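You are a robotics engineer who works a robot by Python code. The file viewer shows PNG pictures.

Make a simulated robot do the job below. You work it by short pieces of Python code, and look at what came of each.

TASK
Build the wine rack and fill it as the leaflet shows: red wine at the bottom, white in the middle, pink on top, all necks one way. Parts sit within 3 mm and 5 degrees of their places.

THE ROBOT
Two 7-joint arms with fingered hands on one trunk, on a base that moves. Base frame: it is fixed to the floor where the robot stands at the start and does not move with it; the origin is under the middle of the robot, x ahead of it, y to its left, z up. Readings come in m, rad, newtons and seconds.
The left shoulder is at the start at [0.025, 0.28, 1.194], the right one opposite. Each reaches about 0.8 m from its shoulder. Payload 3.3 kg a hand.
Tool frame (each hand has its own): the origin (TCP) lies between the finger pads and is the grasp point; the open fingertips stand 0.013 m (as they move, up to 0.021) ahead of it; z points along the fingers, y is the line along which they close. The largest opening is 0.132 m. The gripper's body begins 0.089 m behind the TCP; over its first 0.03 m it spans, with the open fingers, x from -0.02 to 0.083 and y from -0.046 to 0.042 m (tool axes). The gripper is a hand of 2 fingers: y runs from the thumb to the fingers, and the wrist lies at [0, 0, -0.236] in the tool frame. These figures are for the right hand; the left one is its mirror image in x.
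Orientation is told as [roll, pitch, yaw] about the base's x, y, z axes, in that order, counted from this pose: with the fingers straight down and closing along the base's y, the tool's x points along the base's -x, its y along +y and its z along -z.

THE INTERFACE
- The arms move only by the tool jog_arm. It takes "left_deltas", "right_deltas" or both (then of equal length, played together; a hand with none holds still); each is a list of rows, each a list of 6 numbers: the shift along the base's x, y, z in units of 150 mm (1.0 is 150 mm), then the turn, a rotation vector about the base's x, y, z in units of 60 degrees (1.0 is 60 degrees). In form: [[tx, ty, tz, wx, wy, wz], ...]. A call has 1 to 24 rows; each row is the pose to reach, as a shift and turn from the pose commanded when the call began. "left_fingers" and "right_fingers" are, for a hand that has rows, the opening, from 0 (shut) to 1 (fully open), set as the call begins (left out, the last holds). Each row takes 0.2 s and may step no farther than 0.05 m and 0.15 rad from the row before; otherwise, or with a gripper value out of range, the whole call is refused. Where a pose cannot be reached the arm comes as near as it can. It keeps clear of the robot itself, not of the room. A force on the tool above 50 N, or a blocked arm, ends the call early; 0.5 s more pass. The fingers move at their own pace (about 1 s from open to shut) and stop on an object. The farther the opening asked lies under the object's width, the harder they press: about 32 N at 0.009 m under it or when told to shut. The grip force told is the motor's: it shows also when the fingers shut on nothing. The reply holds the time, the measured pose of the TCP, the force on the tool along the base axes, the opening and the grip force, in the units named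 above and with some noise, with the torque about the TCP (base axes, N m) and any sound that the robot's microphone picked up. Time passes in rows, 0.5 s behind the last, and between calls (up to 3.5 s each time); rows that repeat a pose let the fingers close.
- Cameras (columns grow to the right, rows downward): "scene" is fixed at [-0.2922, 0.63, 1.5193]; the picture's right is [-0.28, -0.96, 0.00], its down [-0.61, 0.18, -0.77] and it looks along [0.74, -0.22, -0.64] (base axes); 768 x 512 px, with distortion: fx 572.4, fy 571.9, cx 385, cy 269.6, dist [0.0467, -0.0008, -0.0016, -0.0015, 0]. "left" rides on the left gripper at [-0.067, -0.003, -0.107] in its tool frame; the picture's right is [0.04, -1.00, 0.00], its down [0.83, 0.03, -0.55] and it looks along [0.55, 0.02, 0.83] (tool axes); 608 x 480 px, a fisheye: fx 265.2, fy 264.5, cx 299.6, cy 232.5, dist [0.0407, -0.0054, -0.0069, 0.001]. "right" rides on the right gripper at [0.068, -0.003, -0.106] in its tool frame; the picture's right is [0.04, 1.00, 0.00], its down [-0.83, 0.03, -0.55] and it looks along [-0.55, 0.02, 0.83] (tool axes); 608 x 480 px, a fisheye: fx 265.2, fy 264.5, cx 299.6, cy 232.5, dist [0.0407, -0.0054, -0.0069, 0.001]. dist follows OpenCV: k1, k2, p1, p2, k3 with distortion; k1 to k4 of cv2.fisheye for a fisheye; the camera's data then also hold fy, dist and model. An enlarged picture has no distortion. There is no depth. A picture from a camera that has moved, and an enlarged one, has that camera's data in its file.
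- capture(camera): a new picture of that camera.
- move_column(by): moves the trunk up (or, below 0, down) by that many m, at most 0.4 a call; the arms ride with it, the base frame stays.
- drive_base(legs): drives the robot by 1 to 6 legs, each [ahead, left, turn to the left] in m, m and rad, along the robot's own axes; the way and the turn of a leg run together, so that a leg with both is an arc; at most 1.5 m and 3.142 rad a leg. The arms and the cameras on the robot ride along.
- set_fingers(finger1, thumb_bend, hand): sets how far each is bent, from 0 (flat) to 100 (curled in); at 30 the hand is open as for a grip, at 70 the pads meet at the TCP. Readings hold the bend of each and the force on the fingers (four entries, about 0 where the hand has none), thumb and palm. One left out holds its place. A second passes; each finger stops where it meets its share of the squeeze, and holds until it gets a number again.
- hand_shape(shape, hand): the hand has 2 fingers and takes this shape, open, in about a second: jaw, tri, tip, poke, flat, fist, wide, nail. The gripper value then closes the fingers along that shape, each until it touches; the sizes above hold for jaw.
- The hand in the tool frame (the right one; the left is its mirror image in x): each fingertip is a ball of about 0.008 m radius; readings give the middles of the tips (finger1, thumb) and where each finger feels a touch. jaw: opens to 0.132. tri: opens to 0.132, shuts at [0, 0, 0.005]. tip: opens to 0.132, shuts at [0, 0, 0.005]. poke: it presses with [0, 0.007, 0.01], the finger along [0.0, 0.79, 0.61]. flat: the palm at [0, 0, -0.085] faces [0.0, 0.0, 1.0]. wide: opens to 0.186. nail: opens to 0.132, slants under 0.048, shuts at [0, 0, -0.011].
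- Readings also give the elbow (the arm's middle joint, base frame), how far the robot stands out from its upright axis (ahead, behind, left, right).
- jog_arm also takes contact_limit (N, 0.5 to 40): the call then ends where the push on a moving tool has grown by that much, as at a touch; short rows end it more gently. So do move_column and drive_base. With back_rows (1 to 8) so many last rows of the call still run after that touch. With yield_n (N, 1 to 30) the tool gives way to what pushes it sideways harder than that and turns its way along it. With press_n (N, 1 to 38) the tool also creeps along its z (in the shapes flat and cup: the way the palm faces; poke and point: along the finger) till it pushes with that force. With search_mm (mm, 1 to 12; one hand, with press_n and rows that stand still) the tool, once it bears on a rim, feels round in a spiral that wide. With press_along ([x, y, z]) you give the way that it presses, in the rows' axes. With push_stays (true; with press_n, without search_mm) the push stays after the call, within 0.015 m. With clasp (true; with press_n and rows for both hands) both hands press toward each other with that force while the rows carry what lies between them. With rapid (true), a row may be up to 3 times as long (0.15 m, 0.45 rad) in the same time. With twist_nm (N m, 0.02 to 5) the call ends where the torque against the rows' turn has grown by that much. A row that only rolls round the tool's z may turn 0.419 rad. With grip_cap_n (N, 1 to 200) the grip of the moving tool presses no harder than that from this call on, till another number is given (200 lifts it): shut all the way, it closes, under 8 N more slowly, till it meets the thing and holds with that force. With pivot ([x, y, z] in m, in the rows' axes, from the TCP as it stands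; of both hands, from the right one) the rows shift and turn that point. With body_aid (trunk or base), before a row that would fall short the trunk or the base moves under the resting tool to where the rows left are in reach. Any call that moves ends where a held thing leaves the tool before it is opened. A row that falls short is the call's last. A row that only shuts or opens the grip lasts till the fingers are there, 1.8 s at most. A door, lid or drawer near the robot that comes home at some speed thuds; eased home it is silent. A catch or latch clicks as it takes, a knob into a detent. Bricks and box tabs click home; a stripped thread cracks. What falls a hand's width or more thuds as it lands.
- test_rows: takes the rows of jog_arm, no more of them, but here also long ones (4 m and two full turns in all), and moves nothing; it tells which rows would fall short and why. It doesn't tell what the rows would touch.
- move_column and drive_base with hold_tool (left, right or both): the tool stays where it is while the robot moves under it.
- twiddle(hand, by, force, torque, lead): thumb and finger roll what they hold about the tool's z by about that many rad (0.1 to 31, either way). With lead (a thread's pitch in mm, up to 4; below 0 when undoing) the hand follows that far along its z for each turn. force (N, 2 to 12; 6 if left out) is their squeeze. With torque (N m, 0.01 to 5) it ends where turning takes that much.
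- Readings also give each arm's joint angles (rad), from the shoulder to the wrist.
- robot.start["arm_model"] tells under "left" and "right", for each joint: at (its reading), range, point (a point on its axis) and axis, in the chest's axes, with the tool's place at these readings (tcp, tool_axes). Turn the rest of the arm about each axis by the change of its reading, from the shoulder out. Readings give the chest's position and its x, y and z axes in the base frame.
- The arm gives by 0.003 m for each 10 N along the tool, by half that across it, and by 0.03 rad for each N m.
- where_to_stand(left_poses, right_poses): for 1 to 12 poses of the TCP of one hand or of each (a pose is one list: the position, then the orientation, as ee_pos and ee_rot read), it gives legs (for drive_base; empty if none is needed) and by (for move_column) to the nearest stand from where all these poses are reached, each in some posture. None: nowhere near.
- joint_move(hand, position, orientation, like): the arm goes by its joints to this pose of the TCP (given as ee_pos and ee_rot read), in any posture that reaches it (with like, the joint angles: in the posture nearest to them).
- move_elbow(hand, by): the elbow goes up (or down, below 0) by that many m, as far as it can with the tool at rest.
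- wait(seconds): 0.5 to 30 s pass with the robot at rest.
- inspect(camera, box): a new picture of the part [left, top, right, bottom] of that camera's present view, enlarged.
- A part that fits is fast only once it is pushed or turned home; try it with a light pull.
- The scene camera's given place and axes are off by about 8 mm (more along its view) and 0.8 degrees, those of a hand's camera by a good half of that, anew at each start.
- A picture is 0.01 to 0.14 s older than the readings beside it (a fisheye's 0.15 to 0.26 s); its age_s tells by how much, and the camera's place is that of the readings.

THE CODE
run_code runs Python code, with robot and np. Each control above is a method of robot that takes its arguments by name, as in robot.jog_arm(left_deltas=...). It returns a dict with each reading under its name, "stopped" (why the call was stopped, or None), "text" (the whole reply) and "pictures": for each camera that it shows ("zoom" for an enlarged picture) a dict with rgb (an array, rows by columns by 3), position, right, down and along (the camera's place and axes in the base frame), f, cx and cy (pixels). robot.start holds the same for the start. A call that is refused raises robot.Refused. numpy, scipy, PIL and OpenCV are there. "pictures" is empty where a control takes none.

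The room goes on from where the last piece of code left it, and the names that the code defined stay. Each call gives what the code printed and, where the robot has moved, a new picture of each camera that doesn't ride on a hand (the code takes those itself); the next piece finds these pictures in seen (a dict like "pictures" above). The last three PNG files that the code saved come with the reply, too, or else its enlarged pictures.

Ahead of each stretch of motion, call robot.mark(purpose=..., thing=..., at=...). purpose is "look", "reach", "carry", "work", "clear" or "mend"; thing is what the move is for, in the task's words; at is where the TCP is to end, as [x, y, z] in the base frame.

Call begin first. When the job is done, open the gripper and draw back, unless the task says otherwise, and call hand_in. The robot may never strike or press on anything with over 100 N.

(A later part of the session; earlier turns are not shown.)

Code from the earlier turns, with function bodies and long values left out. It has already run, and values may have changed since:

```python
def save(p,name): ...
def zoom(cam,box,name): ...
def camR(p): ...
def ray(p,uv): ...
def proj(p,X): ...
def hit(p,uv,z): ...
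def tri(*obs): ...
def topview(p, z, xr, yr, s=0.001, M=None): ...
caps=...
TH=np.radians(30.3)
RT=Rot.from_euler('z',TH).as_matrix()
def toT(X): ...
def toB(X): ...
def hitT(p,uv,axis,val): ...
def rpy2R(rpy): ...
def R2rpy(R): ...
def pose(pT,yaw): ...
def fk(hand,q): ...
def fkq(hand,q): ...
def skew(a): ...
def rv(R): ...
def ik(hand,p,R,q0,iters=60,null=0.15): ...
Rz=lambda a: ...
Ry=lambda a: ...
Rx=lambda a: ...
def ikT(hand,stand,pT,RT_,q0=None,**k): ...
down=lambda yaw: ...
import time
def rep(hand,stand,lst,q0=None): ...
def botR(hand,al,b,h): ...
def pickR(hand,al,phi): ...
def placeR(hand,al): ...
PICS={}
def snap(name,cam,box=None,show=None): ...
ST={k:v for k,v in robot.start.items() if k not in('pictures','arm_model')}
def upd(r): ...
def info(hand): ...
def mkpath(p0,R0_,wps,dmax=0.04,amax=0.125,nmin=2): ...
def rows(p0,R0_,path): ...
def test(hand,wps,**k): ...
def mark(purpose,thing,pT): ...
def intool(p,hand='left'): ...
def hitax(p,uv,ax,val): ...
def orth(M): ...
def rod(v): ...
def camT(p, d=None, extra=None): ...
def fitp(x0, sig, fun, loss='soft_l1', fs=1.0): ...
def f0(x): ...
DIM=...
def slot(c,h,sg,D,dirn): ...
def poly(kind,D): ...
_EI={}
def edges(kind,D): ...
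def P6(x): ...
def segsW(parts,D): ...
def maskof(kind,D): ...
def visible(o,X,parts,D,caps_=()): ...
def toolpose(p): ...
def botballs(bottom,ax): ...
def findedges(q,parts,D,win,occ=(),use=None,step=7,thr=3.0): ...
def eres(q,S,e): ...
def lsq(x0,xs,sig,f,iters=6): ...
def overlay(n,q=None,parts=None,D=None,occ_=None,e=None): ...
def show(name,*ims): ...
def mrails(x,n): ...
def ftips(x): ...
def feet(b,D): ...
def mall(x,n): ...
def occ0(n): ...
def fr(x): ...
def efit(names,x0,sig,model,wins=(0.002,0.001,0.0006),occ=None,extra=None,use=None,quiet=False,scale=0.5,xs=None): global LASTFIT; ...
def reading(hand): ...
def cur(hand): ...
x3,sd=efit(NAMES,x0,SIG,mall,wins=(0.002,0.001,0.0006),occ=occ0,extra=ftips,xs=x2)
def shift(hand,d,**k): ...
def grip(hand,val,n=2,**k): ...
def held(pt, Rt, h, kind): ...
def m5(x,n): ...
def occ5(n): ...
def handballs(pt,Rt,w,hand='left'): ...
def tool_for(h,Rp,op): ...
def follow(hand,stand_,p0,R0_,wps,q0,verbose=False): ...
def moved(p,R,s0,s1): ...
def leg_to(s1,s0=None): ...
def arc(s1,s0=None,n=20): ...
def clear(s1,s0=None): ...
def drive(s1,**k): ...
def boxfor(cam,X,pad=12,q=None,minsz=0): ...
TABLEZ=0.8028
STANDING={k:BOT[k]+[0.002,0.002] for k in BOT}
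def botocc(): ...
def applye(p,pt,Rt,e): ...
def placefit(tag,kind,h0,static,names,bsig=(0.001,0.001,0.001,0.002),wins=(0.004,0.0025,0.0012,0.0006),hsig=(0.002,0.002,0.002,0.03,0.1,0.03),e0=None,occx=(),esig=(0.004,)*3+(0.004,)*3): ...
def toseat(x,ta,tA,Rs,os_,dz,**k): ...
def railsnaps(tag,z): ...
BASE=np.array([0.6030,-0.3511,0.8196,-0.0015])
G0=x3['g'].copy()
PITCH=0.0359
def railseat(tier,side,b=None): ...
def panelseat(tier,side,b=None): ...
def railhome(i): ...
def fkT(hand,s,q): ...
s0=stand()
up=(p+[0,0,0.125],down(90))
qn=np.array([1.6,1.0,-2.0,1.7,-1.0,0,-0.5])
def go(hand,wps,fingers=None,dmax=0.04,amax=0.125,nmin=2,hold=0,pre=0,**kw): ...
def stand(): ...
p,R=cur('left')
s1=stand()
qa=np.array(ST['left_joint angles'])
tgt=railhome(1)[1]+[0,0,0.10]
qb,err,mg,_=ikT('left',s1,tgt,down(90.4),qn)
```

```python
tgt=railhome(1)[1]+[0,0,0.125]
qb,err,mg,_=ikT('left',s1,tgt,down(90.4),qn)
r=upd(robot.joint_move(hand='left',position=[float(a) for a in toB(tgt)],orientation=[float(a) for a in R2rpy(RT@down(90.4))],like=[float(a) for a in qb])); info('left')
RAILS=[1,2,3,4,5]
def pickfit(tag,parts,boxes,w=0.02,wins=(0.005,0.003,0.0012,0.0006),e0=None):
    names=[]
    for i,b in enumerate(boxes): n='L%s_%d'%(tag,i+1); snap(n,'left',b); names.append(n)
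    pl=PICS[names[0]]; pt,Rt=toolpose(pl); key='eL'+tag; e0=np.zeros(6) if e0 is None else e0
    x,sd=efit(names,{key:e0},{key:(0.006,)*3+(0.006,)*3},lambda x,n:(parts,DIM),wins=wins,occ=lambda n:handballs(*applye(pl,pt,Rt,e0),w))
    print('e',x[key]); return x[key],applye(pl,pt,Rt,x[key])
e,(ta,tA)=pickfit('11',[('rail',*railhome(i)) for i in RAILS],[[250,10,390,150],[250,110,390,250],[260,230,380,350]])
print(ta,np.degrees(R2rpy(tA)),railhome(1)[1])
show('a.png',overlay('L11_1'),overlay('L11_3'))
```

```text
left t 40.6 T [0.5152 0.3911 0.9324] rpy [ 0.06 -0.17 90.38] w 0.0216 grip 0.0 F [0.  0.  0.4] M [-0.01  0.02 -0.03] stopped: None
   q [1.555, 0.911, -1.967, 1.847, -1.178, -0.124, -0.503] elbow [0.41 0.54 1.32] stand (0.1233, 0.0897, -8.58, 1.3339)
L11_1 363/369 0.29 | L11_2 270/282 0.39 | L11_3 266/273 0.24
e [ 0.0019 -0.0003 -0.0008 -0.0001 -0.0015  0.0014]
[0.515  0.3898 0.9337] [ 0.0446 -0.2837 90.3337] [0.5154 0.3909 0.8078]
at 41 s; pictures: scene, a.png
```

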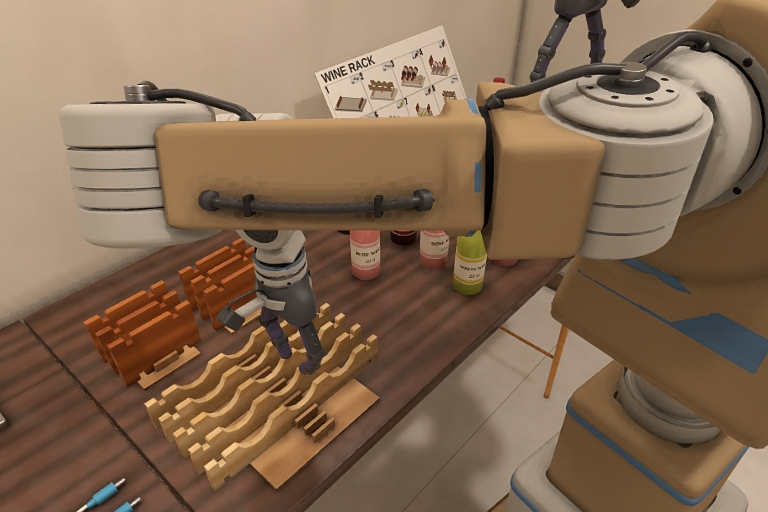

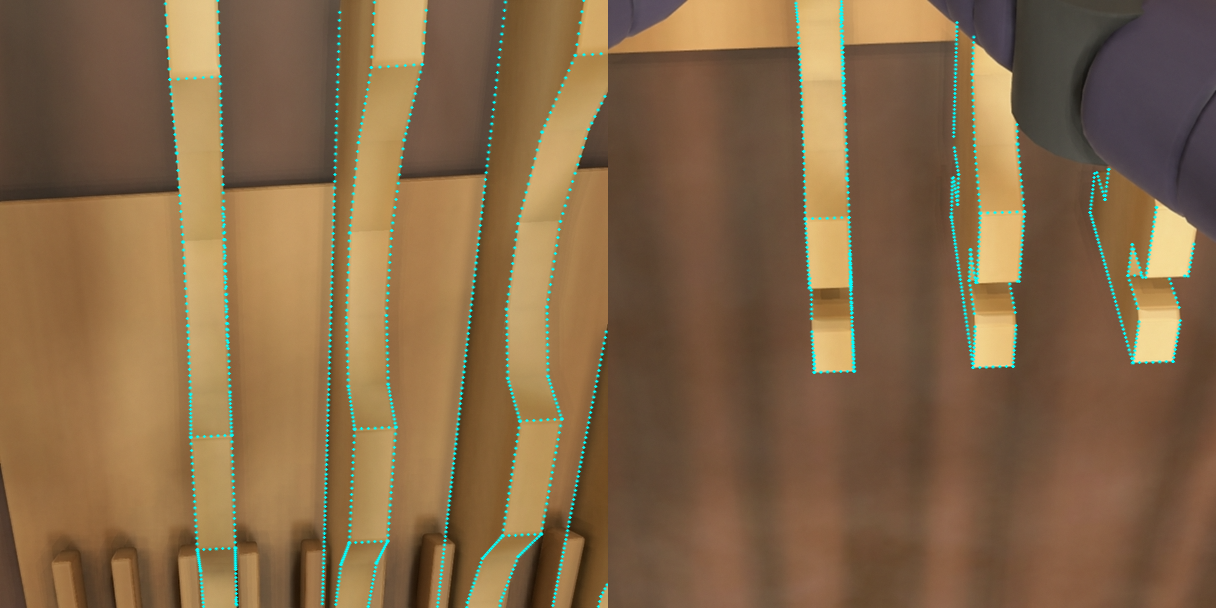

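```python
def totool(ta,tA,pg,Rg,hand='left',**k):
    p,R=cur(hand); return go(hand,[(p+pg-ta,Rg@tA.T@R)],**k)
pg,Rg=tool_for(np.array([0,0,0.024,0,0,0]),*railhome(1))
totool(ta,tA,pg+[0,0,0.021],Rg,fingers=0.135,dmax=0.025)
e,(ta,tA)=pickfit('12',[('rail',*railhome(i)) for i in RAILS],[[250,10,390,150],[250,110,390,250],[260,260,380,380]],e0=e,wins=(0.003,0.0012,0.0006))
print('off',(pg-ta)*1000)
totool(ta,tA,pg,Rg,dmax=0.008,contact_limit=4)
e,(ta,tA)=pickfit('13',[('rail',*railhome(i)) for i in RAILS],[[250,10,390,150],[250,110,390,250],[260,280,380,400]],e0=e,wins=(0.003,0.0012,0.0006))
print('off',(pg-ta)*1000,ST['left_finger forces'])
if not ST['stopped'] and np.abs(pg-ta).max()<0.002:
    grip('left',0,grip_cap_n=14)
snap('L14','left',show='a.png')
```

```text
left t 42.1 T [0.5147 0.3909 0.8559] rpy [-0.09  0.18 90.3 ] w 0.0184 grip 0.1 F [-0.   0.6 -0.3] M [ 0.03 -0.03 -0.04] stopped: None
   q [1.351, 0.84, -2.0, 1.653, -0.981, -0.195, -0.63] elbow [0.42 0.53 1.28] stand (0.1233, 0.0897, -8.53, 1.3339)
L12_1 139/139 0.13 | L12_2 122/133 0.37 | L12_3 267/274 0.23
e [-0.0007 -0.0002  0.0006 -0.0008  0.0003  0.0026]
off [  1.42    -0.2576 -22.1783]
left t 43.4 T [0.5159 0.3918 0.8336] rpy [-0.05  0.27 90.3 ] w 0.0184 grip 0.1 F [-1.1  0.4  0.4] M [ 0.02 -0.01 -0.01] stopped: None
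   q [1.297, 0.806, -2.007, 1.574, -0.925, -0.194, -0.672] elbow [0.42 0.52 1.26] stand (0.1233, 0.0897, -8.58, 1.3339)
L13_1 112/116 0.15 | L13_2 93/100 0.30 | L13_3 240/248 0.30
e [-0.0009 -0.0014  0.0007 -0.001  -0.0006  0.0039]
off [ 0.2302 -0.1761 -1.1974] [0.1, 0.0, 0.0, 0.0, 0.1, 0.0]
left t 44.6 T [0.5152 0.3908 0.8355] rpy [ 0.06  0.25 90.47] w 0.0069 grip 13.6 F [-2.6  0.3  1.7] M [-0.03  0.09  0.  ] stopped: None
   q [1.299, 0.808, -2.007, 1.576, -0.929, -0.192, -0.67] elbow [0.42 0.52 1.26] stand (0.1232, 0.0896, -8.53, 1.3339)
   >> left_touch: [[0.0, 0.01, 0.0135], [0.0002, -0.0099, 0.0124]]
   fingers [14.1, 0.0, 0.0, 0.0, 9.9, 0.0] [[-0.0004, 0.0119, 0.0061], [-0.0004, -0.0108, 0.0039]]
at 45 s; pictures: scene, a.png
```

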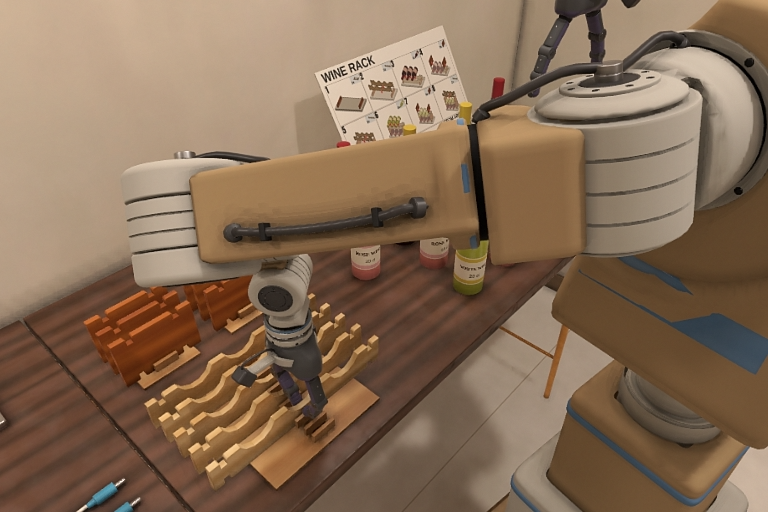

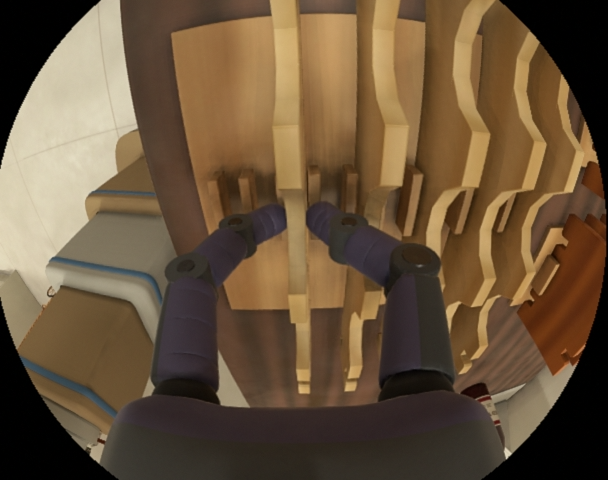

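```python
def heldfit(tag,kind,h0,boxes,tilts=(0,-0.12,0.12)):
    names=[]
    for i,b in enumerate(boxes): n='L%s_%d'%(tag,i+1); snap(n,'left',b); names.append(n)
    pt,Rt=toolpose(PICS[names[0]]); best=None
    for t in tilts:
        h=np.array(h0,float); h[4]=t; h[0]=-t*0.012
        x,sd=efit(names,dict(h=h),dict(h=[0.004]*3+[0.03,0.2,0.03]),lambda x,n:([held(pt,Rt,x['h'],kind)],DIM),wins=(0.003,0.002,0.001,0.0006),occ=lambda n:handballs(pt,Rt,0.006),quiet=True)
        _,model,cam,Es,_=LASTFIT; sc=sum((np.abs(eres(cam(x,n),segsW(*model(x,n)),e))<1).sum() for n,e in Es.items())/sum(e['ntot'] for e in Es.values())
        if best is None or sc>best[0]: best=(sc,x['h'],LASTFIT,sd['h'])
    globals()['LASTFIT']=best[2]; print('held',best[1],'inliers %.2f'%best[0],'sd',best[3]); return best[1]
RBOX=[[225,20,365,170],[235,150,365,280],[245,290,355,402]]
SR=(0.18,-0.29,-45,1.333)
Rs,os_=railseat(0,-1); p,R=cur('left')
pc_,Rc_=moved([os_[0],os_[1],1.075],down(90),SR,stand())
wp=[(p+[0,0,0.035],None),(p+[0,0,0.08],None),(pc_,Rc_)]; print(pc_)
t=test('left',wp)
if 'every row' in t['text']:
    mark('carry','second rail',os_+[0,0,0.029])
    go('left',wp,dmax=0.03); print(ST['left_fingertips'])
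    H=heldfit('15','rail',[0,0,0.024,0,0,0],RBOX); show('a.png',overlay('L15_2'),overlay('L15_3'))
```

```text
[0.4692 0.2694 1.0759]
test: every row is in reach
left fingertips at the last pose, as now bent (base frame): [[0.266, 0.46, 1.069], [0.275, 0.481, 1.071]]
left t 47.4 T [0.4697 0.2688 1.0747] rpy [  0.26  -0.35 126.18] w 0.0058 grip 14.2 F [ 0.7 -0.3 -0.8] M [-0.04  0.03  0.01] stopped: None
   q [2.058, 0.569, -2.009, 2.203, -1.204, 0.232, 0.794] elbow [0.44 0.46 1.44] stand (0.1233, 0.0897, -8.58, 1.3346)
   >> left_touch: [[-0.0003, 0.0066, 0.0052], [-0.0007, -0.0034, 0.0043]]
[[0.0, 0.0108, 0.0058], [0.0, -0.0086, 0.0037]]
held [ 0.0009  0.001   0.0235 -0.0023 -0.0926 -0.0006] inliers 0.85 sd [0.0001 0.0003 0.0004 0.003  0.0014 0.0004]
at 47 s; pictures: scene, a.png
```

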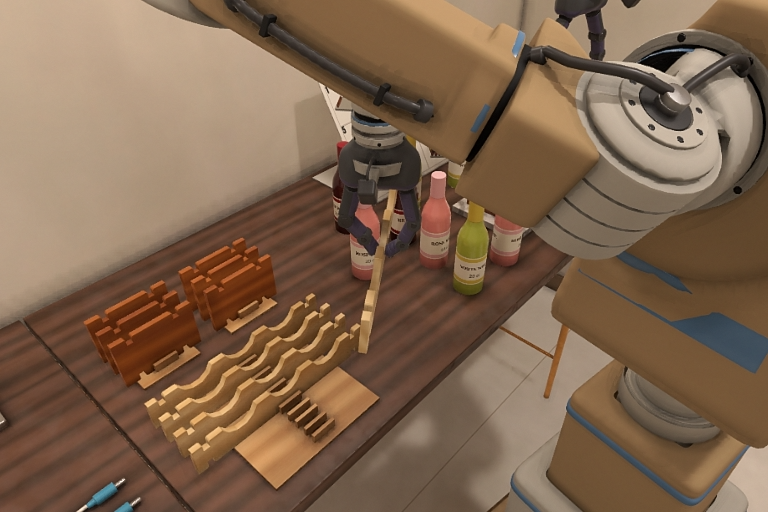

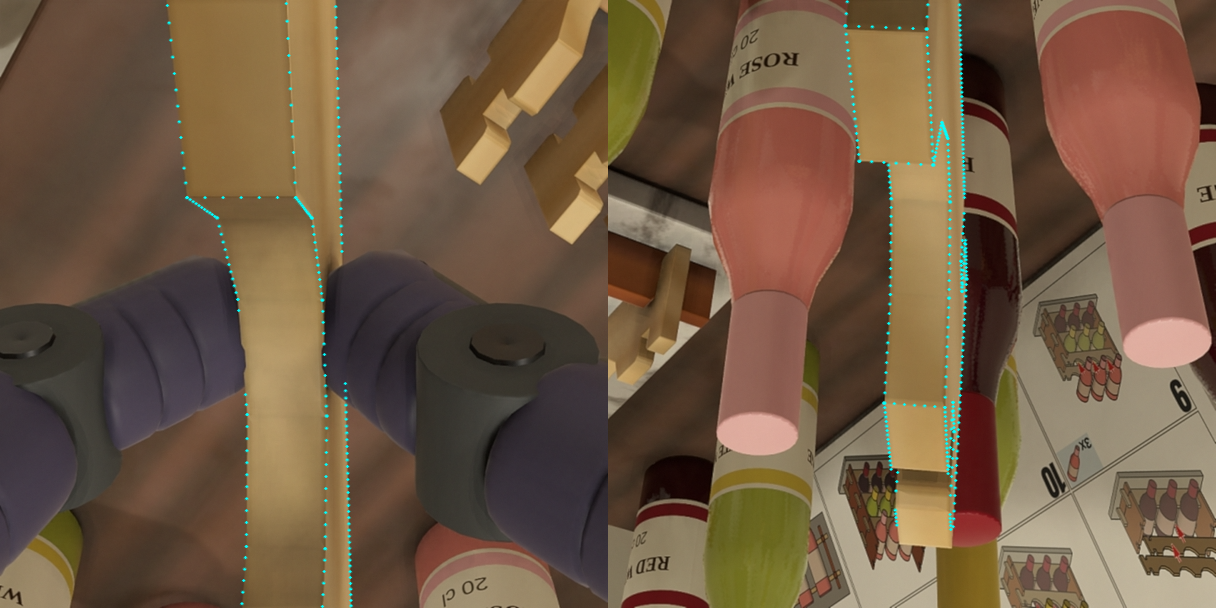

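```python
drive(SR); info('left')
pg,Rg=tool_for(H,Rs,os_+[0,0,0.034]); wp=[(pg,Rg)]
t=test('left',wp+[(pg-[0,0,0.036],None)])
PLACED=[('rail',0,1)]
def built(x):
    b=x['b']; return feet(b,DIM)+[(k,*(railseat if k=='rail' else panelseat)(t,s,b)) for k,t,s in PLACED]
def report(x,Rw,ow,seat):
    Rs,os_=seat; print('offset mm',((os_-ow)*1000).round(1),'rot deg',np.degrees(rv(Rs@Rw.T)).round(2))
if 'every row' in t['text']:
    go('left',wp,dmax=0.035)
    nm=railsnaps('16',0.82)
    x,(kk,Rw,ow),(ta,tA)=placefit('16','rail',H,built,nm); report(x,Rw,ow,railseat(0,-1,x['b']))
    show('a.png',overlay('S16_r'),overlay('L16_c'))
```

```text
leg clearance 0.095, column to table edge 0.089
drove to (0.1862, -0.2861, -44.85, 1.3352) t 50.0 None
left t 50.0 T [ 0.5695 -0.3493  1.0758] rpy [ 0.15 -0.3  89.27] w 0.0058 grip 13.7 F [ 0.3 -0.3 -0.3] M [ 0.   -0.01 -0.04] stopped: None
   q [2.059, 0.572, -2.009, 2.206, -1.204, 0.232, 0.796] elbow [ 0.66 -0.18  1.45] stand (0.1862, -0.2861, -44.85, 1.3352)
   >> left_touch: [[-0.0001, 0.0056, 0.0043], [-0.0002, -0.0043, 0.0039]]
test: every row is in reach
left fingertips at the last pose, as now bent (base frame): [[0.657, -0.023, 0.845], [0.674, -0.013, 0.844]]
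left t 52.5 T [ 0.5674 -0.3524  0.8843] rpy [ 5.08 -0.18 89.93] w 0.0057 grip 14.4 F [ 0.5  0.1 -1.3] M [ 0.03 -0.03 -0.04] stopped: None
   q [1.543, 0.51, -2.183, 1.84, -0.925, -0.106, 0.494] elbow [ 0.67 -0.21  1.31] stand (0.1862, -0.2855, -44.85, 1.332)
   >> left_touch: [[0.0001, 0.0055, 0.0048], [0.0001, -0.0038, 0.0042]]
L16_a 64/64 0.13 | L16_b 70/70 0.17 | L16_c 212/224 0.33 | L16_t 28/28 0.26 | L16_u 56/56 0.15 | S16_r 321/342 0.72 | S16_l 199/200 0.57
h [ 0.0007  0.0009  0.023   0.0051 -0.0906  0.0011] 
e [-0.0007  0.0002 -0.0011 -0.0018  0.0031  0.0018] 
b [ 0.6033 -0.3516  0.8195 -0.003 ] [0.0003 0.0005 0.0003 0.0004]
offset mm [  1.1  -1.4 -35.1] rot deg [-0.43  0.11 -0.09]
at 52 s; pictures: scene, a.png
```

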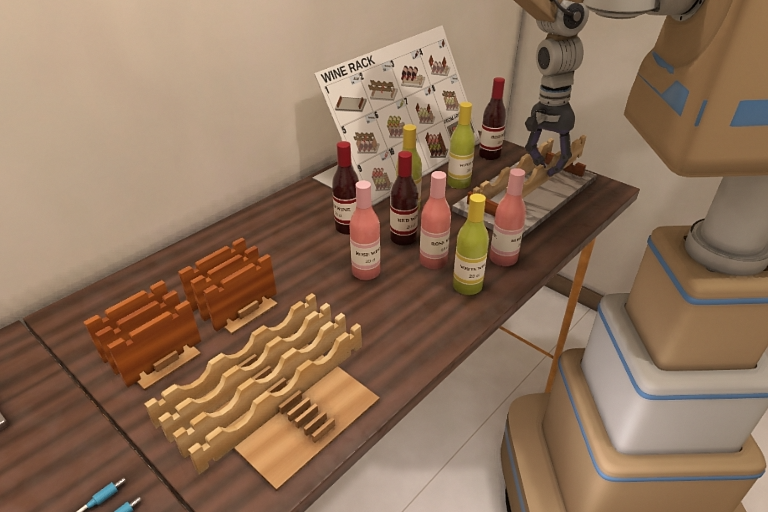

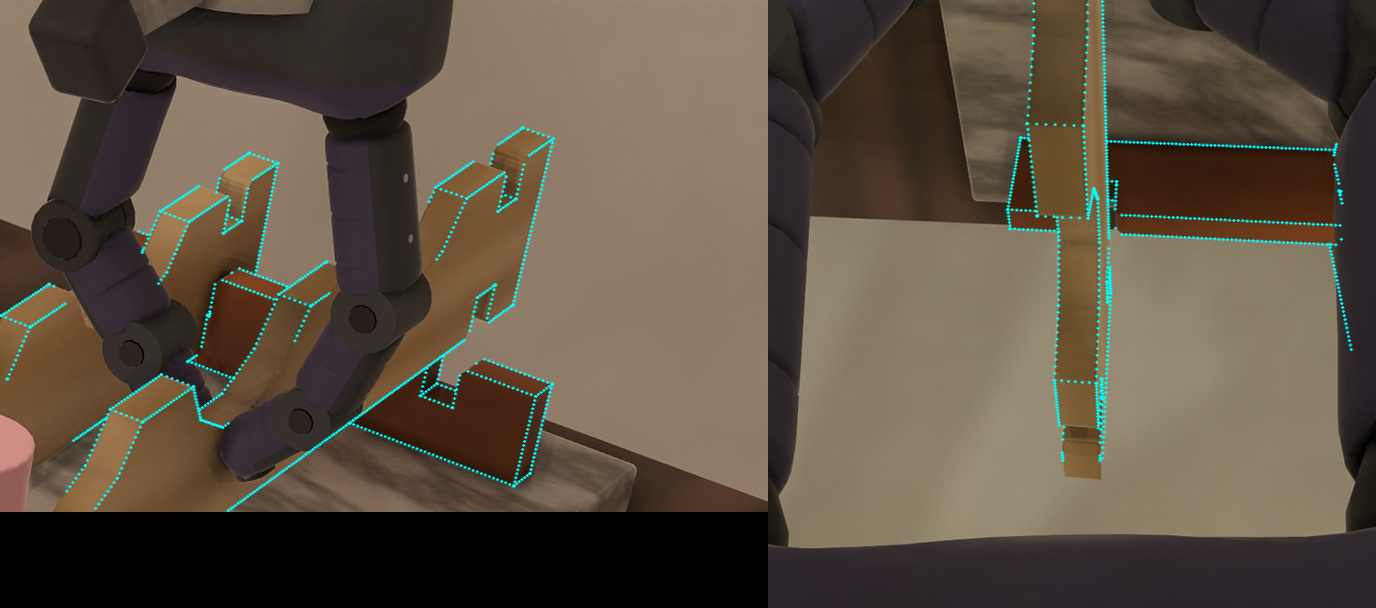

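```python
def insert(x,ta,tA,seat,over=0.0015,lim=7):
    Rs,os_=seat; pg,Rg=tool_for(x['h'],Rs,os_); p,R=cur('left'); pe=p+pg-ta; Re=Rg@tA.T@R
    r=go('left',[(pe+[0,0,0.0268],Re),(pe+[0,0,0.022],Re),(pe-[0,0,over],Re)],dmax=0.0042,contact_limit=lim)
    print('left above seat mm: %.1f'%((cur('left')[0][2]-pe[2])*1000)); return r
insert(x,ta,tA,railseat(0,-1,x['b']))
nm=railsnaps('17',0.82)
x,(kk,Rw,ow),(ta,tA)=placefit('17','rail',x['h'],built,nm,e0=x['eL16'],wins=(0.003,0.002,0.0012,0.0006)); report(x,Rw,ow,railseat(0,-1,x['b']))
show('a.png',PICS['S17_r']['rgb'],PICS['L17_c']['rgb'])
```

```text
left t 54.7 T [ 0.5678 -0.3539  0.85  ] rpy [ 5.35  0.43 89.87] w 0.0058 grip 14.3 F [0.1 0.3 4.5] M [ 0.01 -0.03  0.  ] stopped: None
   q [1.401, 0.511, -2.135, 1.719, -0.902, -0.157, 0.384] elbow [ 0.67 -0.2   1.27] stand (0.1862, -0.2855, -44.85, 1.3354)
   >> left_touch: [[-0.0002, 0.0058, 0.0046], [-0.0006, -0.0024, 0.0044]]
left above seat mm: 0.8
L17_a 64/64 0.12 | L17_b 68/68 0.20 | L17_c 203/211 0.30 | L17_t 15/15 0.14 | L17_u 13/13 0.26 | S17_r 190/202 0.62 | S17_l 194/194 0.44
h [ 0.0008  0.0008  0.0227  0.0093 -0.0906 -0.0004] 
e [-0.0002 -0.0021  0.0007 -0.0014  0.0036  0.0012] 
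b [ 0.6033 -0.3516  0.8194 -0.0037] [0.0003 0.0005 0.0003 0.0005]
offset mm [-0.  -0.4 -0.5] rot deg [-0.09 -0.04 -0.07]
at 55 s; pictures: scene, a.png
```

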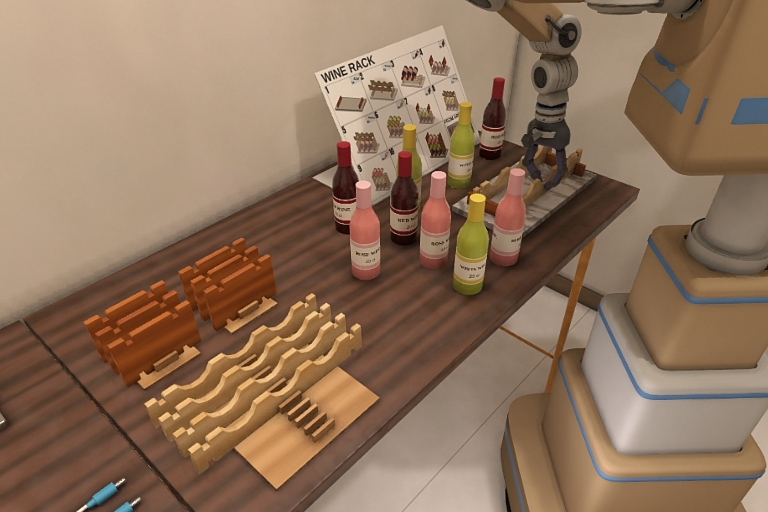

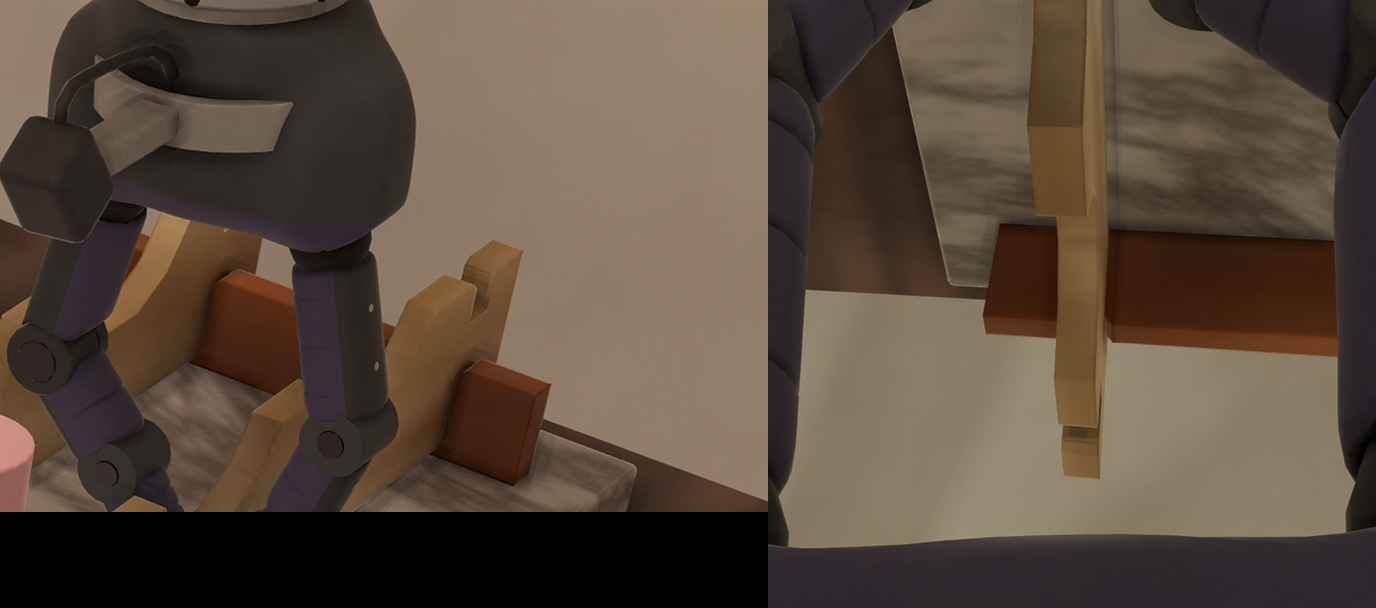

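```python
PLACED.append(('rail',0,-1)); BASE=np.array([0.6032,-0.3514,0.8195,-0.0025])
q=camT(PICS['S0bot']); c=np.r_[STANDING['white2'],0]
def rs(q,uv,c):
    o,d=ray(q,uv); t=-((o-c)[:2]@d[:2])/(d[:2]@d[:2]); P=o+t*d; return np.linalg.norm((P-c)[:2]).round(4),(P[2]-TABLEZ).round(4)
for a,b in [((266,440),(396,445)),((277,295),(417,300)),((283,245),(423,250)),((288,218),(421,222)),((305,190),(412,194)),((324,163),(400,165)),((329,145),(400,148)),((339,58),(408,60))]: print(rs(q,a,c),rs(q,b,c))
def front(q,uv,c,r):
    o,d=ray(q,uv); a=d[:2]@d[:2]; b=(o-c)[:2]@d[:2]; cc=(o-c)[:2]@(o-c)[:2]-r*r; t=(-b-np.sqrt(b*b-a*cc))/a; return round((o+t*d)[2]-TABLEZ,4)
print('bottom',front(q,(327,488),c,0.026),'label',front(q,(330,443),c,0.026),front(q,(345,333),c,0.026),'cap low',front(q,(362,167),c,0.0135),'cap top',front(q,(371,77),c,0.0125))
p=snap('S17_b1','scene',[320,115,460,290],'a.png'); p=snap('S17_b2','scene',[435,70,545,200],'b.png')
```

```text
(np.float64(0.025), np.float64(0.004)) (np.float64(0.0286), np.float64(0.0097))
(np.float64(0.0261), np.float64(0.0809)) (np.float64(0.029), np.float64(0.0861))
(np.float64(0.0256), np.float64(0.1059)) (np.float64(0.0286), np.float64(0.1108))
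(np.float64(0.0246), np.float64(0.1192)) (np.float64(0.0264), np.float64(0.1239))
(np.float64(0.0191), np.float64(0.1331)) (np.float64(0.0216), np.float64(0.1364))
(np.float64(0.013), np.float64(0.1464)) (np.float64(0.0157), np.float64(0.149))
(np.float64(0.0118), np.float64(0.1548)) (np.float64(0.0149), np.float64(0.1567))
(np.float64(0.0115), np.float64(0.1939)) (np.float64(0.0137), np.float64(0.1959))
bottom 0.0036 label 0.0281 0.0853 cap low 0.1554 cap top 0.1948
at 55 s; pictures: a.png, b.png
```

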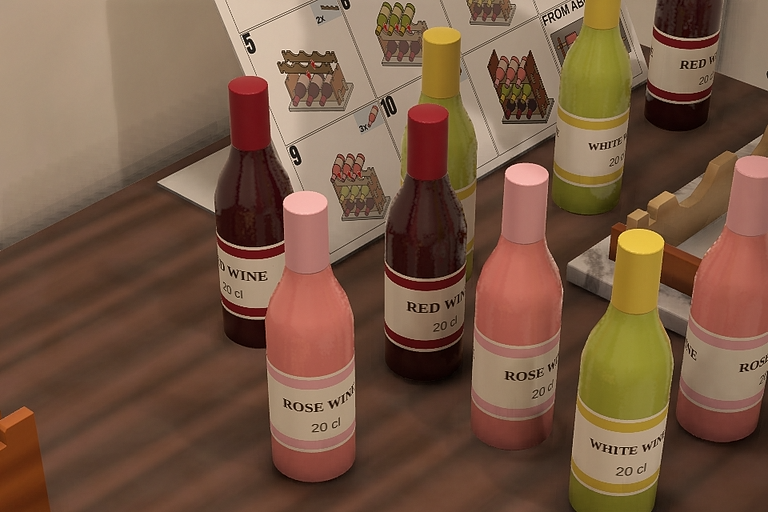

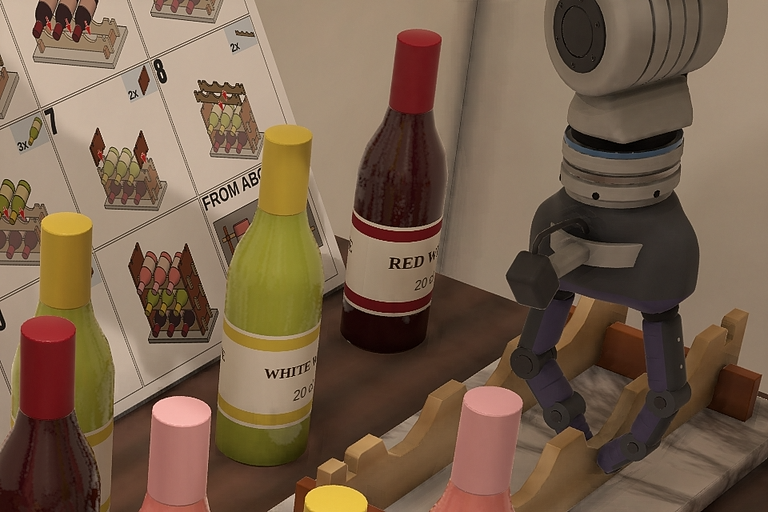

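```python
class BK(str): pass
DIM.update(br=0.0275,bh=0.195,cr=0.0130,cl=0.155,cr2=0.0134,lab=np.array([0.0285,0.0305,0.037,0.0765,0.083,0.085]),sh=np.array([0.0262,0.0205,0.0150]))
_edges0=globals().get('_edges0',edges)
def bedges(kind,D):
    d=kind.d; S=[]
    def sil(r0,h0,r1,h1):
        sl=(r1-r0)/(h1-h0); rc=r0+sl*(kind.h-h0); a=np.arccos(np.clip(rc/d,-0.97,0.97))
        for sg in(1,-1): S.append([[r0*np.cos(a),sg*r0*np.sin(a),h0],[r1*np.cos(a),sg*r1*np.sin(a),h1]])
    sil(D['br'],0.008,D['br'],0.06); sil(D['br'],0.06,D['br'],0.112); sil(D['cr2'],D['cl'],D['cr'],D['bh']-0.001)
    def ring(r,h,a0,a1,n):
        A=np.linspace(a0,a1,n+1); k=1+((a1-a0)/n)**2/12
        for i in range(n): S.append([[k*r*np.cos(A[i]),k*r*np.sin(A[i]),h],[k*r*np.cos(A[i+1]),k*r*np.sin(A[i+1]),h]])
    a=np.arccos(min(0.95,D['br']/d))-0.25
    for h in D['lab'][[0,2,3,5]]: ring(D['br'],h,-a,a,7)
    a=np.arccos(min(0.95,D['cr']/d))-0.2; ring(D['cr2'],D['cl'],-a,a,5)
    if kind.h>D['bh']: ring(D['cr']-0.0003,D['bh'],1.4,2*np.pi-1.4,8)
    else: ring(D['cr'],D['bh']-0.0005,-a,a,8)
    return np.array(S)
def edges(kind,D):
    if kind=='bottle':
        S=bedges(kind,D); _EI['bottle']=np.zeros(len(S)); return S
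    return _edges0(kind,D)
def bpart(bottom,ax,o):
    ax=np.array(ax,float)/np.linalg.norm(ax); v=o-bottom; h=v@ax; e=v-h*ax; d=np.linalg.norm(e); e/=d
    k=BK('bottle'); k.d=d; k.h=h; return (k,np.array([e,np.cross(ax,e),ax]).T,np.array(bottom,float))
def brad(h): return np.interp(h,[-1e-4,0,0.115,0.122,0.135,0.148,0.156,0.195,0.1951],[0,0.026,0.0272,0.0255,0.020,0.014,0.013,0.0127,0])
_vis0=globals().get('_vis0',visible)
def visible(o,X,parts,D,caps_=()):
    vis=_vis0(o,X,[p for p in parts if p[0]!='bottle'],D,caps_)
    for k,R,c in parts:
        if k!='bottle': continue
        a=(o-c)@R; b=(X-c)@R; d=b-a; A=(d[:,:2]**2).sum(1); B=d[:,:2]@a[:2]; C=a[:2]@a[:2]-0.0275**2; disc=B*B-A*C
        idx=np.where((disc>0)&vis)[0]
        if len(idx)==0: continue
        t0=np.clip((-B[idx]-np.sqrt(disc[idx]))/A[idx],0,1); t1=np.clip((-B[idx]+np.sqrt(disc[idx]))/A[idx],0,1)
        P=a+d[idx,None,:]*(t0[:,None]+(t1-t0)[:,None]*np.linspace(0,1,50))[...,None]
        vis[idx]&=~((np.linalg.norm(P[...,:2],axis=2)<brad(P[...,2])-0.0007)&(t1>t0)[:,None]).any(1)
    return vis
BN=list(STANDING)
snap('S17_b3','scene',[410,160,540,300]); snap('S17_b4','scene',[325,135,430,285])
BD=['br','bh','cr','cl','cr2','lab']
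def mb(x,n):
    D=dict(DIM); D.update({k:x[k] for k in BD if k in x}); o=camT(PICS[n])['position']
    return [bpart(np.r_[x[k],x['tz']],[0,0,1],o) for k in BN]+feet(BASE,DIM)+[('rail',*railseat(0,s)) for s in(1,-1)],D
x0={k:np.array(STANDING[k]) for k in BN}; x0.update({k:DIM[k] for k in BD}); x0['tz']=TABLEZ
x0['red3']=hitax(camT(PICS['S17_b2']),(419,37),2,TABLEZ+0.195)[:2]
for k,v in caps.items(): x0[k]=hitax(camT(PICS['S0']),v,2,TABLEZ+0.195)[:2]
xb,sd=efit(['S17_b1','S17_b2','S17_b3','S17_b4'],x0,{**{k:0.005 for k in BN},**{k:0.001 for k in BD}},mb,wins=(0.003,0.002,0.001,0.0007),use=range(9))
for k in sd: print(k,xb[k],sd[k])
show('a.png',overlay('S17_b1')); show('b.png',overlay('S17_b2'))
```

```text
S17_b1 914/918 0.25 | S17_b2 479/482 0.36 | S17_b3 679/680 0.25 | S17_b4 797/804 0.25
red1 [0.8119 0.0101] [0.0005 0.0004]
pink1 [0.6823 0.0887] [0.0004 0.0004]
red2 [ 0.7004 -0.0403] [0.0004 0.0005]
white1 [ 0.7662 -0.1292] [0.0004 0.0005]
pink2 [ 0.6074 -0.0238] [0.0003 0.0004]
white2 [ 0.5135 -0.0093] [0.0003 0.0004]
pink3 [ 0.5109 -0.1239] [0.0003 0.0005]
white3 [ 0.748  -0.2909] [0.0004 0.0006]
red3 [ 0.7727 -0.4515] [0.0004 0.0007]
br 0.027544883433891765 [0.]
bh 0.19484328313445606 [0.0003]
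cr 0.013086799097726663 [0.0001]
cl 0.15399321486032858 [0.0004]
cr2 0.013146489493387497 [0.0001]
lab [0.0278 0.0305 0.0375 0.0782 0.083  0.0853] [0.0004 0.001  0.0004 0.0004 0.001  0.0004]
at 55 s; pictures: a.png, b.png
```

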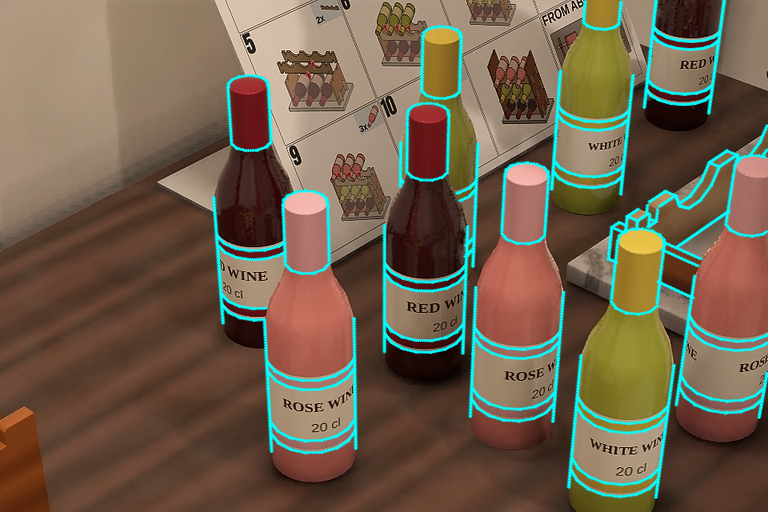

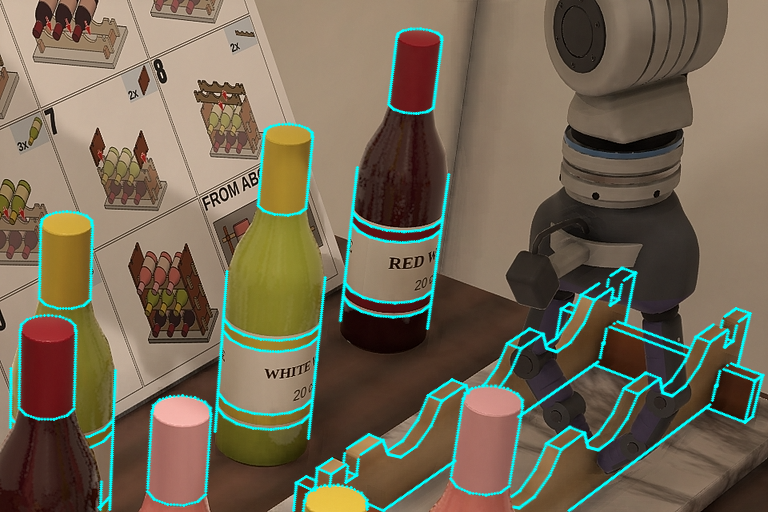

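```python
for k in BD: DIM[k]=xb[k]
STANDING={k:xb[k].copy() for k in BN}; HOME=dict(STANDING)
A_,B_=camT(PICS['S0']),camT(PICS['R1'])
TL=tri((A_,(315,73)),(B_,(514,373))); print('leaflet top left',TL)
print('foot',hitax(A_,(313,177),2,TABLEZ),'front edge',hitax(camT(PICS['S17_b1']),(332,260),2,TABLEZ),hitax(camT(PICS['S17_b2']),(343,290),2,TABLEZ),'top right',hitax(A_,(443,26),2,TL[0][2]))
LYING=[]
def bottleseat(tier,j,b=None):
    b=BASE if b is None else b; R=rod([0,0,b[3]]); return b[:3]+R@[0.0595,j*DIM['sp'],0.004+tier*0.09+0.0298+0.0276],R@[-1,0,0]
def dbottle(X,bottom,ax):
    v=X-bottom; h=v@ax; r=np.linalg.norm(v-h[:,None]*ax,axis=1); hs=np.linspace(0,0.195,40)
    return np.hypot(np.maximum(r[:,None]-brad(hs)[None],0),h[:,None]-hs[None]).min(1)
def dbox(X,R,c,half): return np.linalg.norm(np.maximum(np.abs((X-c)@R)-half,0),axis=1)
def envdist(X,skip=()):
    out={'table':X[:,2]-TABLEZ+np.maximum(0.41-X[:,0],0)*2,'marble':dbox(X,np.eye(3),BASE[:3]-[0,0,0.008],[0.088,0.165,0.008])}
    for k,p in STANDING.items():
        if k not in skip: out[k]=dbottle(X,np.r_[p,TABLEZ],np.array([0,0,1.]))
    for t,j in LYING: out['lying%d%+d'%(t,j)]=dbottle(X,*bottleseat(t,j))
    for i,(k,R,o) in enumerate(built(dict(b=BASE))):
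        P=poly(k,DIM); hh=P[:,1].max(); out['%s%d'%(k,i)]=dbox(X,R,o+[0,0,hh/2],[0.0045,P[:,0].max(),hh/2])
    a=np.array([LEAF[0],0,TABLEZ]); b=np.array([TL[0][0],0,TL[0][2]]); d=(b-a)/np.linalg.norm(b-a); c=(a+b)/2+[0,(LEAF[1]+LEAF[2])/2,0]
    out['leaflet']=dbox(X,np.array([d,[0,1,0],np.cross(d,[0,1,0])]).T,c,[np.linalg.norm(b-a)/2,abs(LEAF[1]-LEAF[2])/2,0.003])
    out['wall']=1.03-X[:,0]
    return out
def handspheres(hand,w):
    B=[(c,r,'finger') for c,r in handballs(np.zeros(3),np.eye(3),w)[:-9]]; B=[(c,r-0.001,n) for c,r,n in B]; sx=1 if hand=='right' else -1
    for z in (-0.108,-0.125):
        for yy in (-0.023,0,0.023): B.append((np.array([0,yy,z]),0.025,'palm'))
    for z,r in((-0.15,0.033),(-0.18,0.035),(-0.21,0.042),(-0.236,0.055)): B.append((np.array([0,0,z]),r,'wrist'))
    B+=[(np.array([sx*0.07,0,-0.109]),0.021,'camera'),(np.array([sx*0.045,0,-0.125]),0.016,'camera')]
    return np.array([b[0] for b in B]),np.array([b[1] for b in B]),[b[2] for b in B]
def handclear(hand,p,R,w,skip=()):
    C,r,nm=handspheres(hand,w); D=envdist(C@R.T+p,skip); best=min((float((d-r).min()),k,nm[int((d-r).argmin())]) for k,d in D.items()); return best
LEAF=(0.84,-0.07,-0.48)
HG=0.076
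def pickpose(k,al,phi,hg=HG):
    R=pickR('right',al,phi); return np.r_[STANDING[k],TABLEZ+hg]-R@[0,0,0.003],R
for k,sk in [('red3',()),('red2',()),('red1',('red2',))]:
    for al in (50,55):
        print(k,al,[(ph,)+tuple(round(v,3) if isinstance(v,float) else v for v in handclear('right',*pickpose(k,al,ph),0.075,skip=(k,)+sk)[:2]) for ph in range(-20,100,10)])
```

```text
leaflet top left (array([ 0.9823, -0.0782,  1.0661]), [0.0018, 0.0018])
foot [ 1.0237 -0.0788  0.8028] front edge [ 0.837  -0.0898  0.8028] [ 0.827  -0.4848  0.8028] top right [ 0.972  -0.4877  1.0661]
red3 50 [(-20, 0.027, 'rail2'), (-10, 0.026, 'rail2'), (0, 0.026, 'rail2'), (10, 0.026, 'rail2'), (20, 0.027, 'rail2'), (30, 0.03, 'rail2'), (40, 0.041, 'rail2'), (50, 0.051, 'leaflet'), (60, 0.048, 'leaflet'), (70, 0.045, 'leaflet'), (80, 0.043, 'leaflet'), (90, 0.043, 'leaflet')]
red3 55 [(-20, 0.038, 'rail2'), (-10, 0.037, 'rail2'), (0, 0.037, 'rail2'), (10, 0.037, 'rail2'), (20, 0.038, 'rail2'), (30, 0.041, 'rail2'), (40, 0.05, 'rail2'), (50, 0.051, 'leaflet'), (60, 0.048, 'leaflet'), (70, 0.045, 'leaflet'), (80, 0.043, 'leaflet'), (90, 0.043, 'leaflet')]
red2 50 [(-20, -0.028, 'pink2'), (-10, -0.031, 'pink2'), (0, -0.028, 'pink2'), (10, -0.024, 'pink2'), (20, -0.014, 'pink2'), (30, -0.0, 'pink2'), (40, -0.003, 'pink2'), (50, -0.003, 'pink2'), (60, 0.001, 'pink2'), (70, 0.007, 'pink2'), (80, 0.011, 'pink2'), (90, 0.005, 'white1')]
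red2 55 [(-20, -0.025, 'pink2'), (-10, -0.027, 'pink2'), (0, -0.025, 'pink2'), (10, -0.02, 'pink2'), (20, -0.012, 'pink2'), (30, -0.0, 'pink2'), (40, -0.001, 'pink2'), (50, -0.002, 'pink2'), (60, 0.002, 'pink2'), (70, 0.006, 'pink2'), (80, 0.011, 'pink2'), (90, 0.008, 'white1')]
red1 50 [(-20, -0.011, 'pink1'), (-10, 0.009, 'pink1'), (0, 0.025, 'pink2'), (10, 0.021, 'pink2'), (20, 0.026, 'pink2'), (30, 0.04, 'pink2'), (40, 0.029, 'white1'), (50, 0.007, 'white1'), (60, -0.013, 'white1'), (70, -0.019, 'white1'), (80, -0.019, 'white1'), (90, -0.0, 'white1')]
red1 55 [(-20, -0.005, 'pink1'), (-10, 0.012, 'pink1'), (0, 0.032, 'pink1'), (10, 0.039, 'pink2'), (20, 0.044, 'pink2'), (30, 0.045, 'white1'), (40, 0.031, 'white1'), (50, 0.01, 'white1'), (60, -0.008, 'white1'), (70, -0.018, 'white1'), (80, -0.013, 'white1'), (90, 0.003, 'white1')]
at 55 s; pictures: none, as the robot has not moved
```

```python
AL=52
def placepose(t,j,al=AL,hg=HG):
    b,ax=bottleseat(t,j); R=rod([0,0,BASE[3]])@placeR('right',al); return b+ax*hg-R@[0,0,0.003],R
qp=np.array([1.3,0.5,-1.85,1.4,-0.6,-0.3,0.5]); ql=np.array([1.3,0.3,-2.1,1.8,-0.8,-1.1,-1.7])
def score(s,poses):
    m=9
    for p,R,q0 in poses:
        q,err,mg,_=ikT('right',s,p,R,q0,iters=25)
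        if err>0.001: return -err
        m=min(m,mg,q[3]-0.45,1.45-q[1])
    return m
def search(poses,us,vs,hs,zc=1.334,top=4):
    out=[]
    for u in us:
        for v in vs:
            for h in hs:
                s=(u,v,h,zc); c=clear(s,(u,v,h+1e-3,zc)).split(); 
                if float(c[2][:-1])<0.04 or float(c[-1])<0.035: continue
                out.append((round(score(s,poses),2),u,v,h))
    out.sort(reverse=True); return [(float(a),float(b),float(c),int(d)) for a,b,c,d in out[:top]]
t0=time.time()
def pk(k,ph): p,R=pickpose(k,AL,ph); return [(p,R,qp),(p+[0,0,0.2],R,qp)]
def pl(t,j): p,R=placepose(t,j); return [(p,R,ql),(p+[0,0,0.1],R,ql)]
U=np.arange(0.0,0.29,0.04).round(2); V=np.arange(-0.32,0.13,0.06).round(2); HS=(-15,0,15,30)
for j in(1,0,-1): print('place',j,search(pl(0,j),U,V,HS,top=6))
for k,ph in(('red3',15),('red2',80),('red1',30)): print(k,search(pk(k,ph),U[3:],V,HS,top=6))
print(time.time()-t0)
```

```text
place 1 [(0.38, 0.0, -0.2, 15), (0.36, 0.04, -0.2, 0), (0.35, 0.0, -0.26, 15), (0.34, 0.0, -0.14, 0), (0.32, 0.16, -0.14, 0), (0.32, 0.04, -0.14, 30)]
place 0 [(0.39, 0.0, -0.26, 15), (0.38, 0.04, -0.26, 0), (0.37, 0.0, -0.26, 0), (0.35, 0.0, -0.32, 15), (0.33, 0.08, -0.26, 0), (0.31, 0.16, -0.26, 0)]
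place -1 [(0.37, 0.0, -0.32, 0), (0.35, 0.04, -0.32, 0), (0.35, 0.0, -0.32, 15), (0.34, 0.08, -0.32, 0), (0.32, 0.16, -0.32, 0), (0.3, 0.04, -0.26, -15)]
red3 [(0.58, 0.2, -0.14, 0), (0.56, 0.24, -0.2, -15), (0.55, 0.2, -0.2, 0), (0.52, 0.24, -0.14, -15), (0.51, 0.16, -0.2, 0), (0.51, 0.12, -0.26, 15)]
red2 [(0.67, 0.2, -0.2, 30), (0.66, 0.24, -0.14, 15), (0.66, 0.16, -0.14, 30), (0.64, 0.24, -0.08, 15), (0.64, 0.24, -0.2, 30), (0.64, 0.24, -0.26, 30)]
red1 [(0.57, 0.24, 0.1, 0), (0.56, 0.16, 0.1, 15), (0.54, 0.2, 0.1, 15), (0.54, 0.12, 0.04, 30), (0.52, 0.28, 0.1, 0), (0.52, 0.12, -0.02, 30)]
22.931082487106323
at 55 s; pictures: none, as the robot has not moved
```

```python
def heldspheres(R_,hg=HG,al=AL):
    a=np.radians(al); b=np.array([-np.cos(a),0,-np.sin(a)]); hs=np.r_[0.012,np.arange(0.027,0.195,0.012),0.188]
    return np.array([0,0,0.003])+b*(hs-hg)[:,None],np.maximum(brad(hs),0.013)+np.where(hs<0.02,0.002,0)
def pathcheck(hand,s,p0,R0_,wps,q0,w,heldb=False,skip=(),hg=HG,al=AL):
    q=np.array(q0,float); C,r,nm=handspheres(hand,w); best={'hand':(9,),'arm':(9,),'held':(9,)}; worst=9; we=0; j2=0
    for i,(p,R) in enumerate(mkpath(p0,R0_,wps)):
        q,err,mg,pts=ikT(hand,s,p,R,q,iters=16); worst=min(worst,mg); we=max(we,err); j2=max(j2,q[1])
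        sets={'hand':(C@R.T+p,r),'arm':(np.vstack([np.linspace(pts[1],pts[3],6),np.linspace(pts[3],pts[5],6)]),np.r_[[0.09]*6,np.linspace(0.09,0.06,6)])}
        if heldb: c,rr=heldspheres(R,hg,al); sets['held']=(c@R.T+p,rr)
        for n,(X,rr) in sets.items():
            for k,d in envdist(X,skip).items():
                if n=='held' and k=='table' and i<4: continue
                v=float((d-rr).min())
                if v<best[n][0]: best[n]=(round(v,3),k,i)
    print('err %.3f mg %.2f j2max %.2f q %s'%(we,worst,j2,q.round(2)),best); return q
def halfroll(Ra,Rb,sg=-1):
    Ra2=Ra@Rz(90*sg); Rb2=Rb@Rz(-90*sg); return Ra2@rod(0.5*rv(Ra2.T@Rb2))
SB=(0.15,-0.31,0,1.334)
p0,R0_=moved(*cur('right'),stand(),SB); print(p0)
for ph in (0,12):
    pp,Rp=pickpose('red3',AL,ph); pq,Rq=placepose(0,-1)
    pre=pp-Rp[:,2]*0.06+[0,0,0.01]
    q=pathcheck('right',SB,p0,R0_,[(pre+[-0.03,0,0.07],Rp),(pre,None),(pp,None)],ST['right_joint angles'],0.08,skip=('red3',))
    wp=[(pp+[0,0,0.03],None),(pp+[-0.02,0,0.125],None),((pp+pq)/2+[0,0,0.15],halfroll(Rp,Rq)),(pq+[0,0,0.07],Rq),(pq+[0,0,0.03],None)]
    q=pathcheck('right',SB,pp,Rp,wp,q,0.055,True,skip=('red3',))
    q=pathcheck('right',SB,pq+[0,0,0.03],Rq,[(pq,None)],q,0.062,skip=('red3',))
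print(clear(SB))
```

```text
[ 0.5197 -0.4925  1.1727]
err 0.000 mg 0.19 j2max 0.34 q [ 1.23 -0.01 -1.93  0.63 -0.55 -0.37  0.63] {'hand': (0.03, 'rail2', 10), 'arm': (0.135, 'rail2', 10), 'held': (9,)}
err 0.000 mg 0.05 j2max 0.24 q [ 1.35 -0.04 -2.27  1.7  -1.26 -1.21 -1.14] {'hand': (0.033, 'rail3', 31), 'arm': (0.148, 'white3', 0), 'held': (0.01, 'rail2', 31)}
err 0.000 mg 0.29 j2max 0.03 q [ 1.27  0.03 -2.28  1.63 -0.93 -1.27 -1.5 ] {'hand': (0.006, 'rail3', 1), 'arm': (0.165, 'rail3', 1), 'held': (9,)}
err 0.000 mg 0.19 j2max 0.35 q [ 1.23  0.11 -1.89  0.74 -0.46 -0.28  0.39] {'hand': (0.03, 'rail2', 10), 'arm': (0.135, 'rail2', 10), 'held': (9,)}
err 0.000 mg 0.05 j2max 0.35 q [ 1.35 -0.04 -2.27  1.7  -1.26 -1.21 -1.14] {'hand': (0.033, 'rail3', 30), 'arm': (0.152, 'rail2', 0), 'held': (0.01, 'rail2', 30)}
err 0.000 mg 0.29 j2max 0.03 q [ 1.27  0.03 -2.28  1.63 -0.93 -1.27 -1.5 ] {'hand': (0.006, 'rail3', 1), 'arm': (0.165, 'rail3', 1), 'held': (9,)}
leg clearance 0.055, column to table edge 0.090
at 55 s; pictures: none, as the robot has not moved
```

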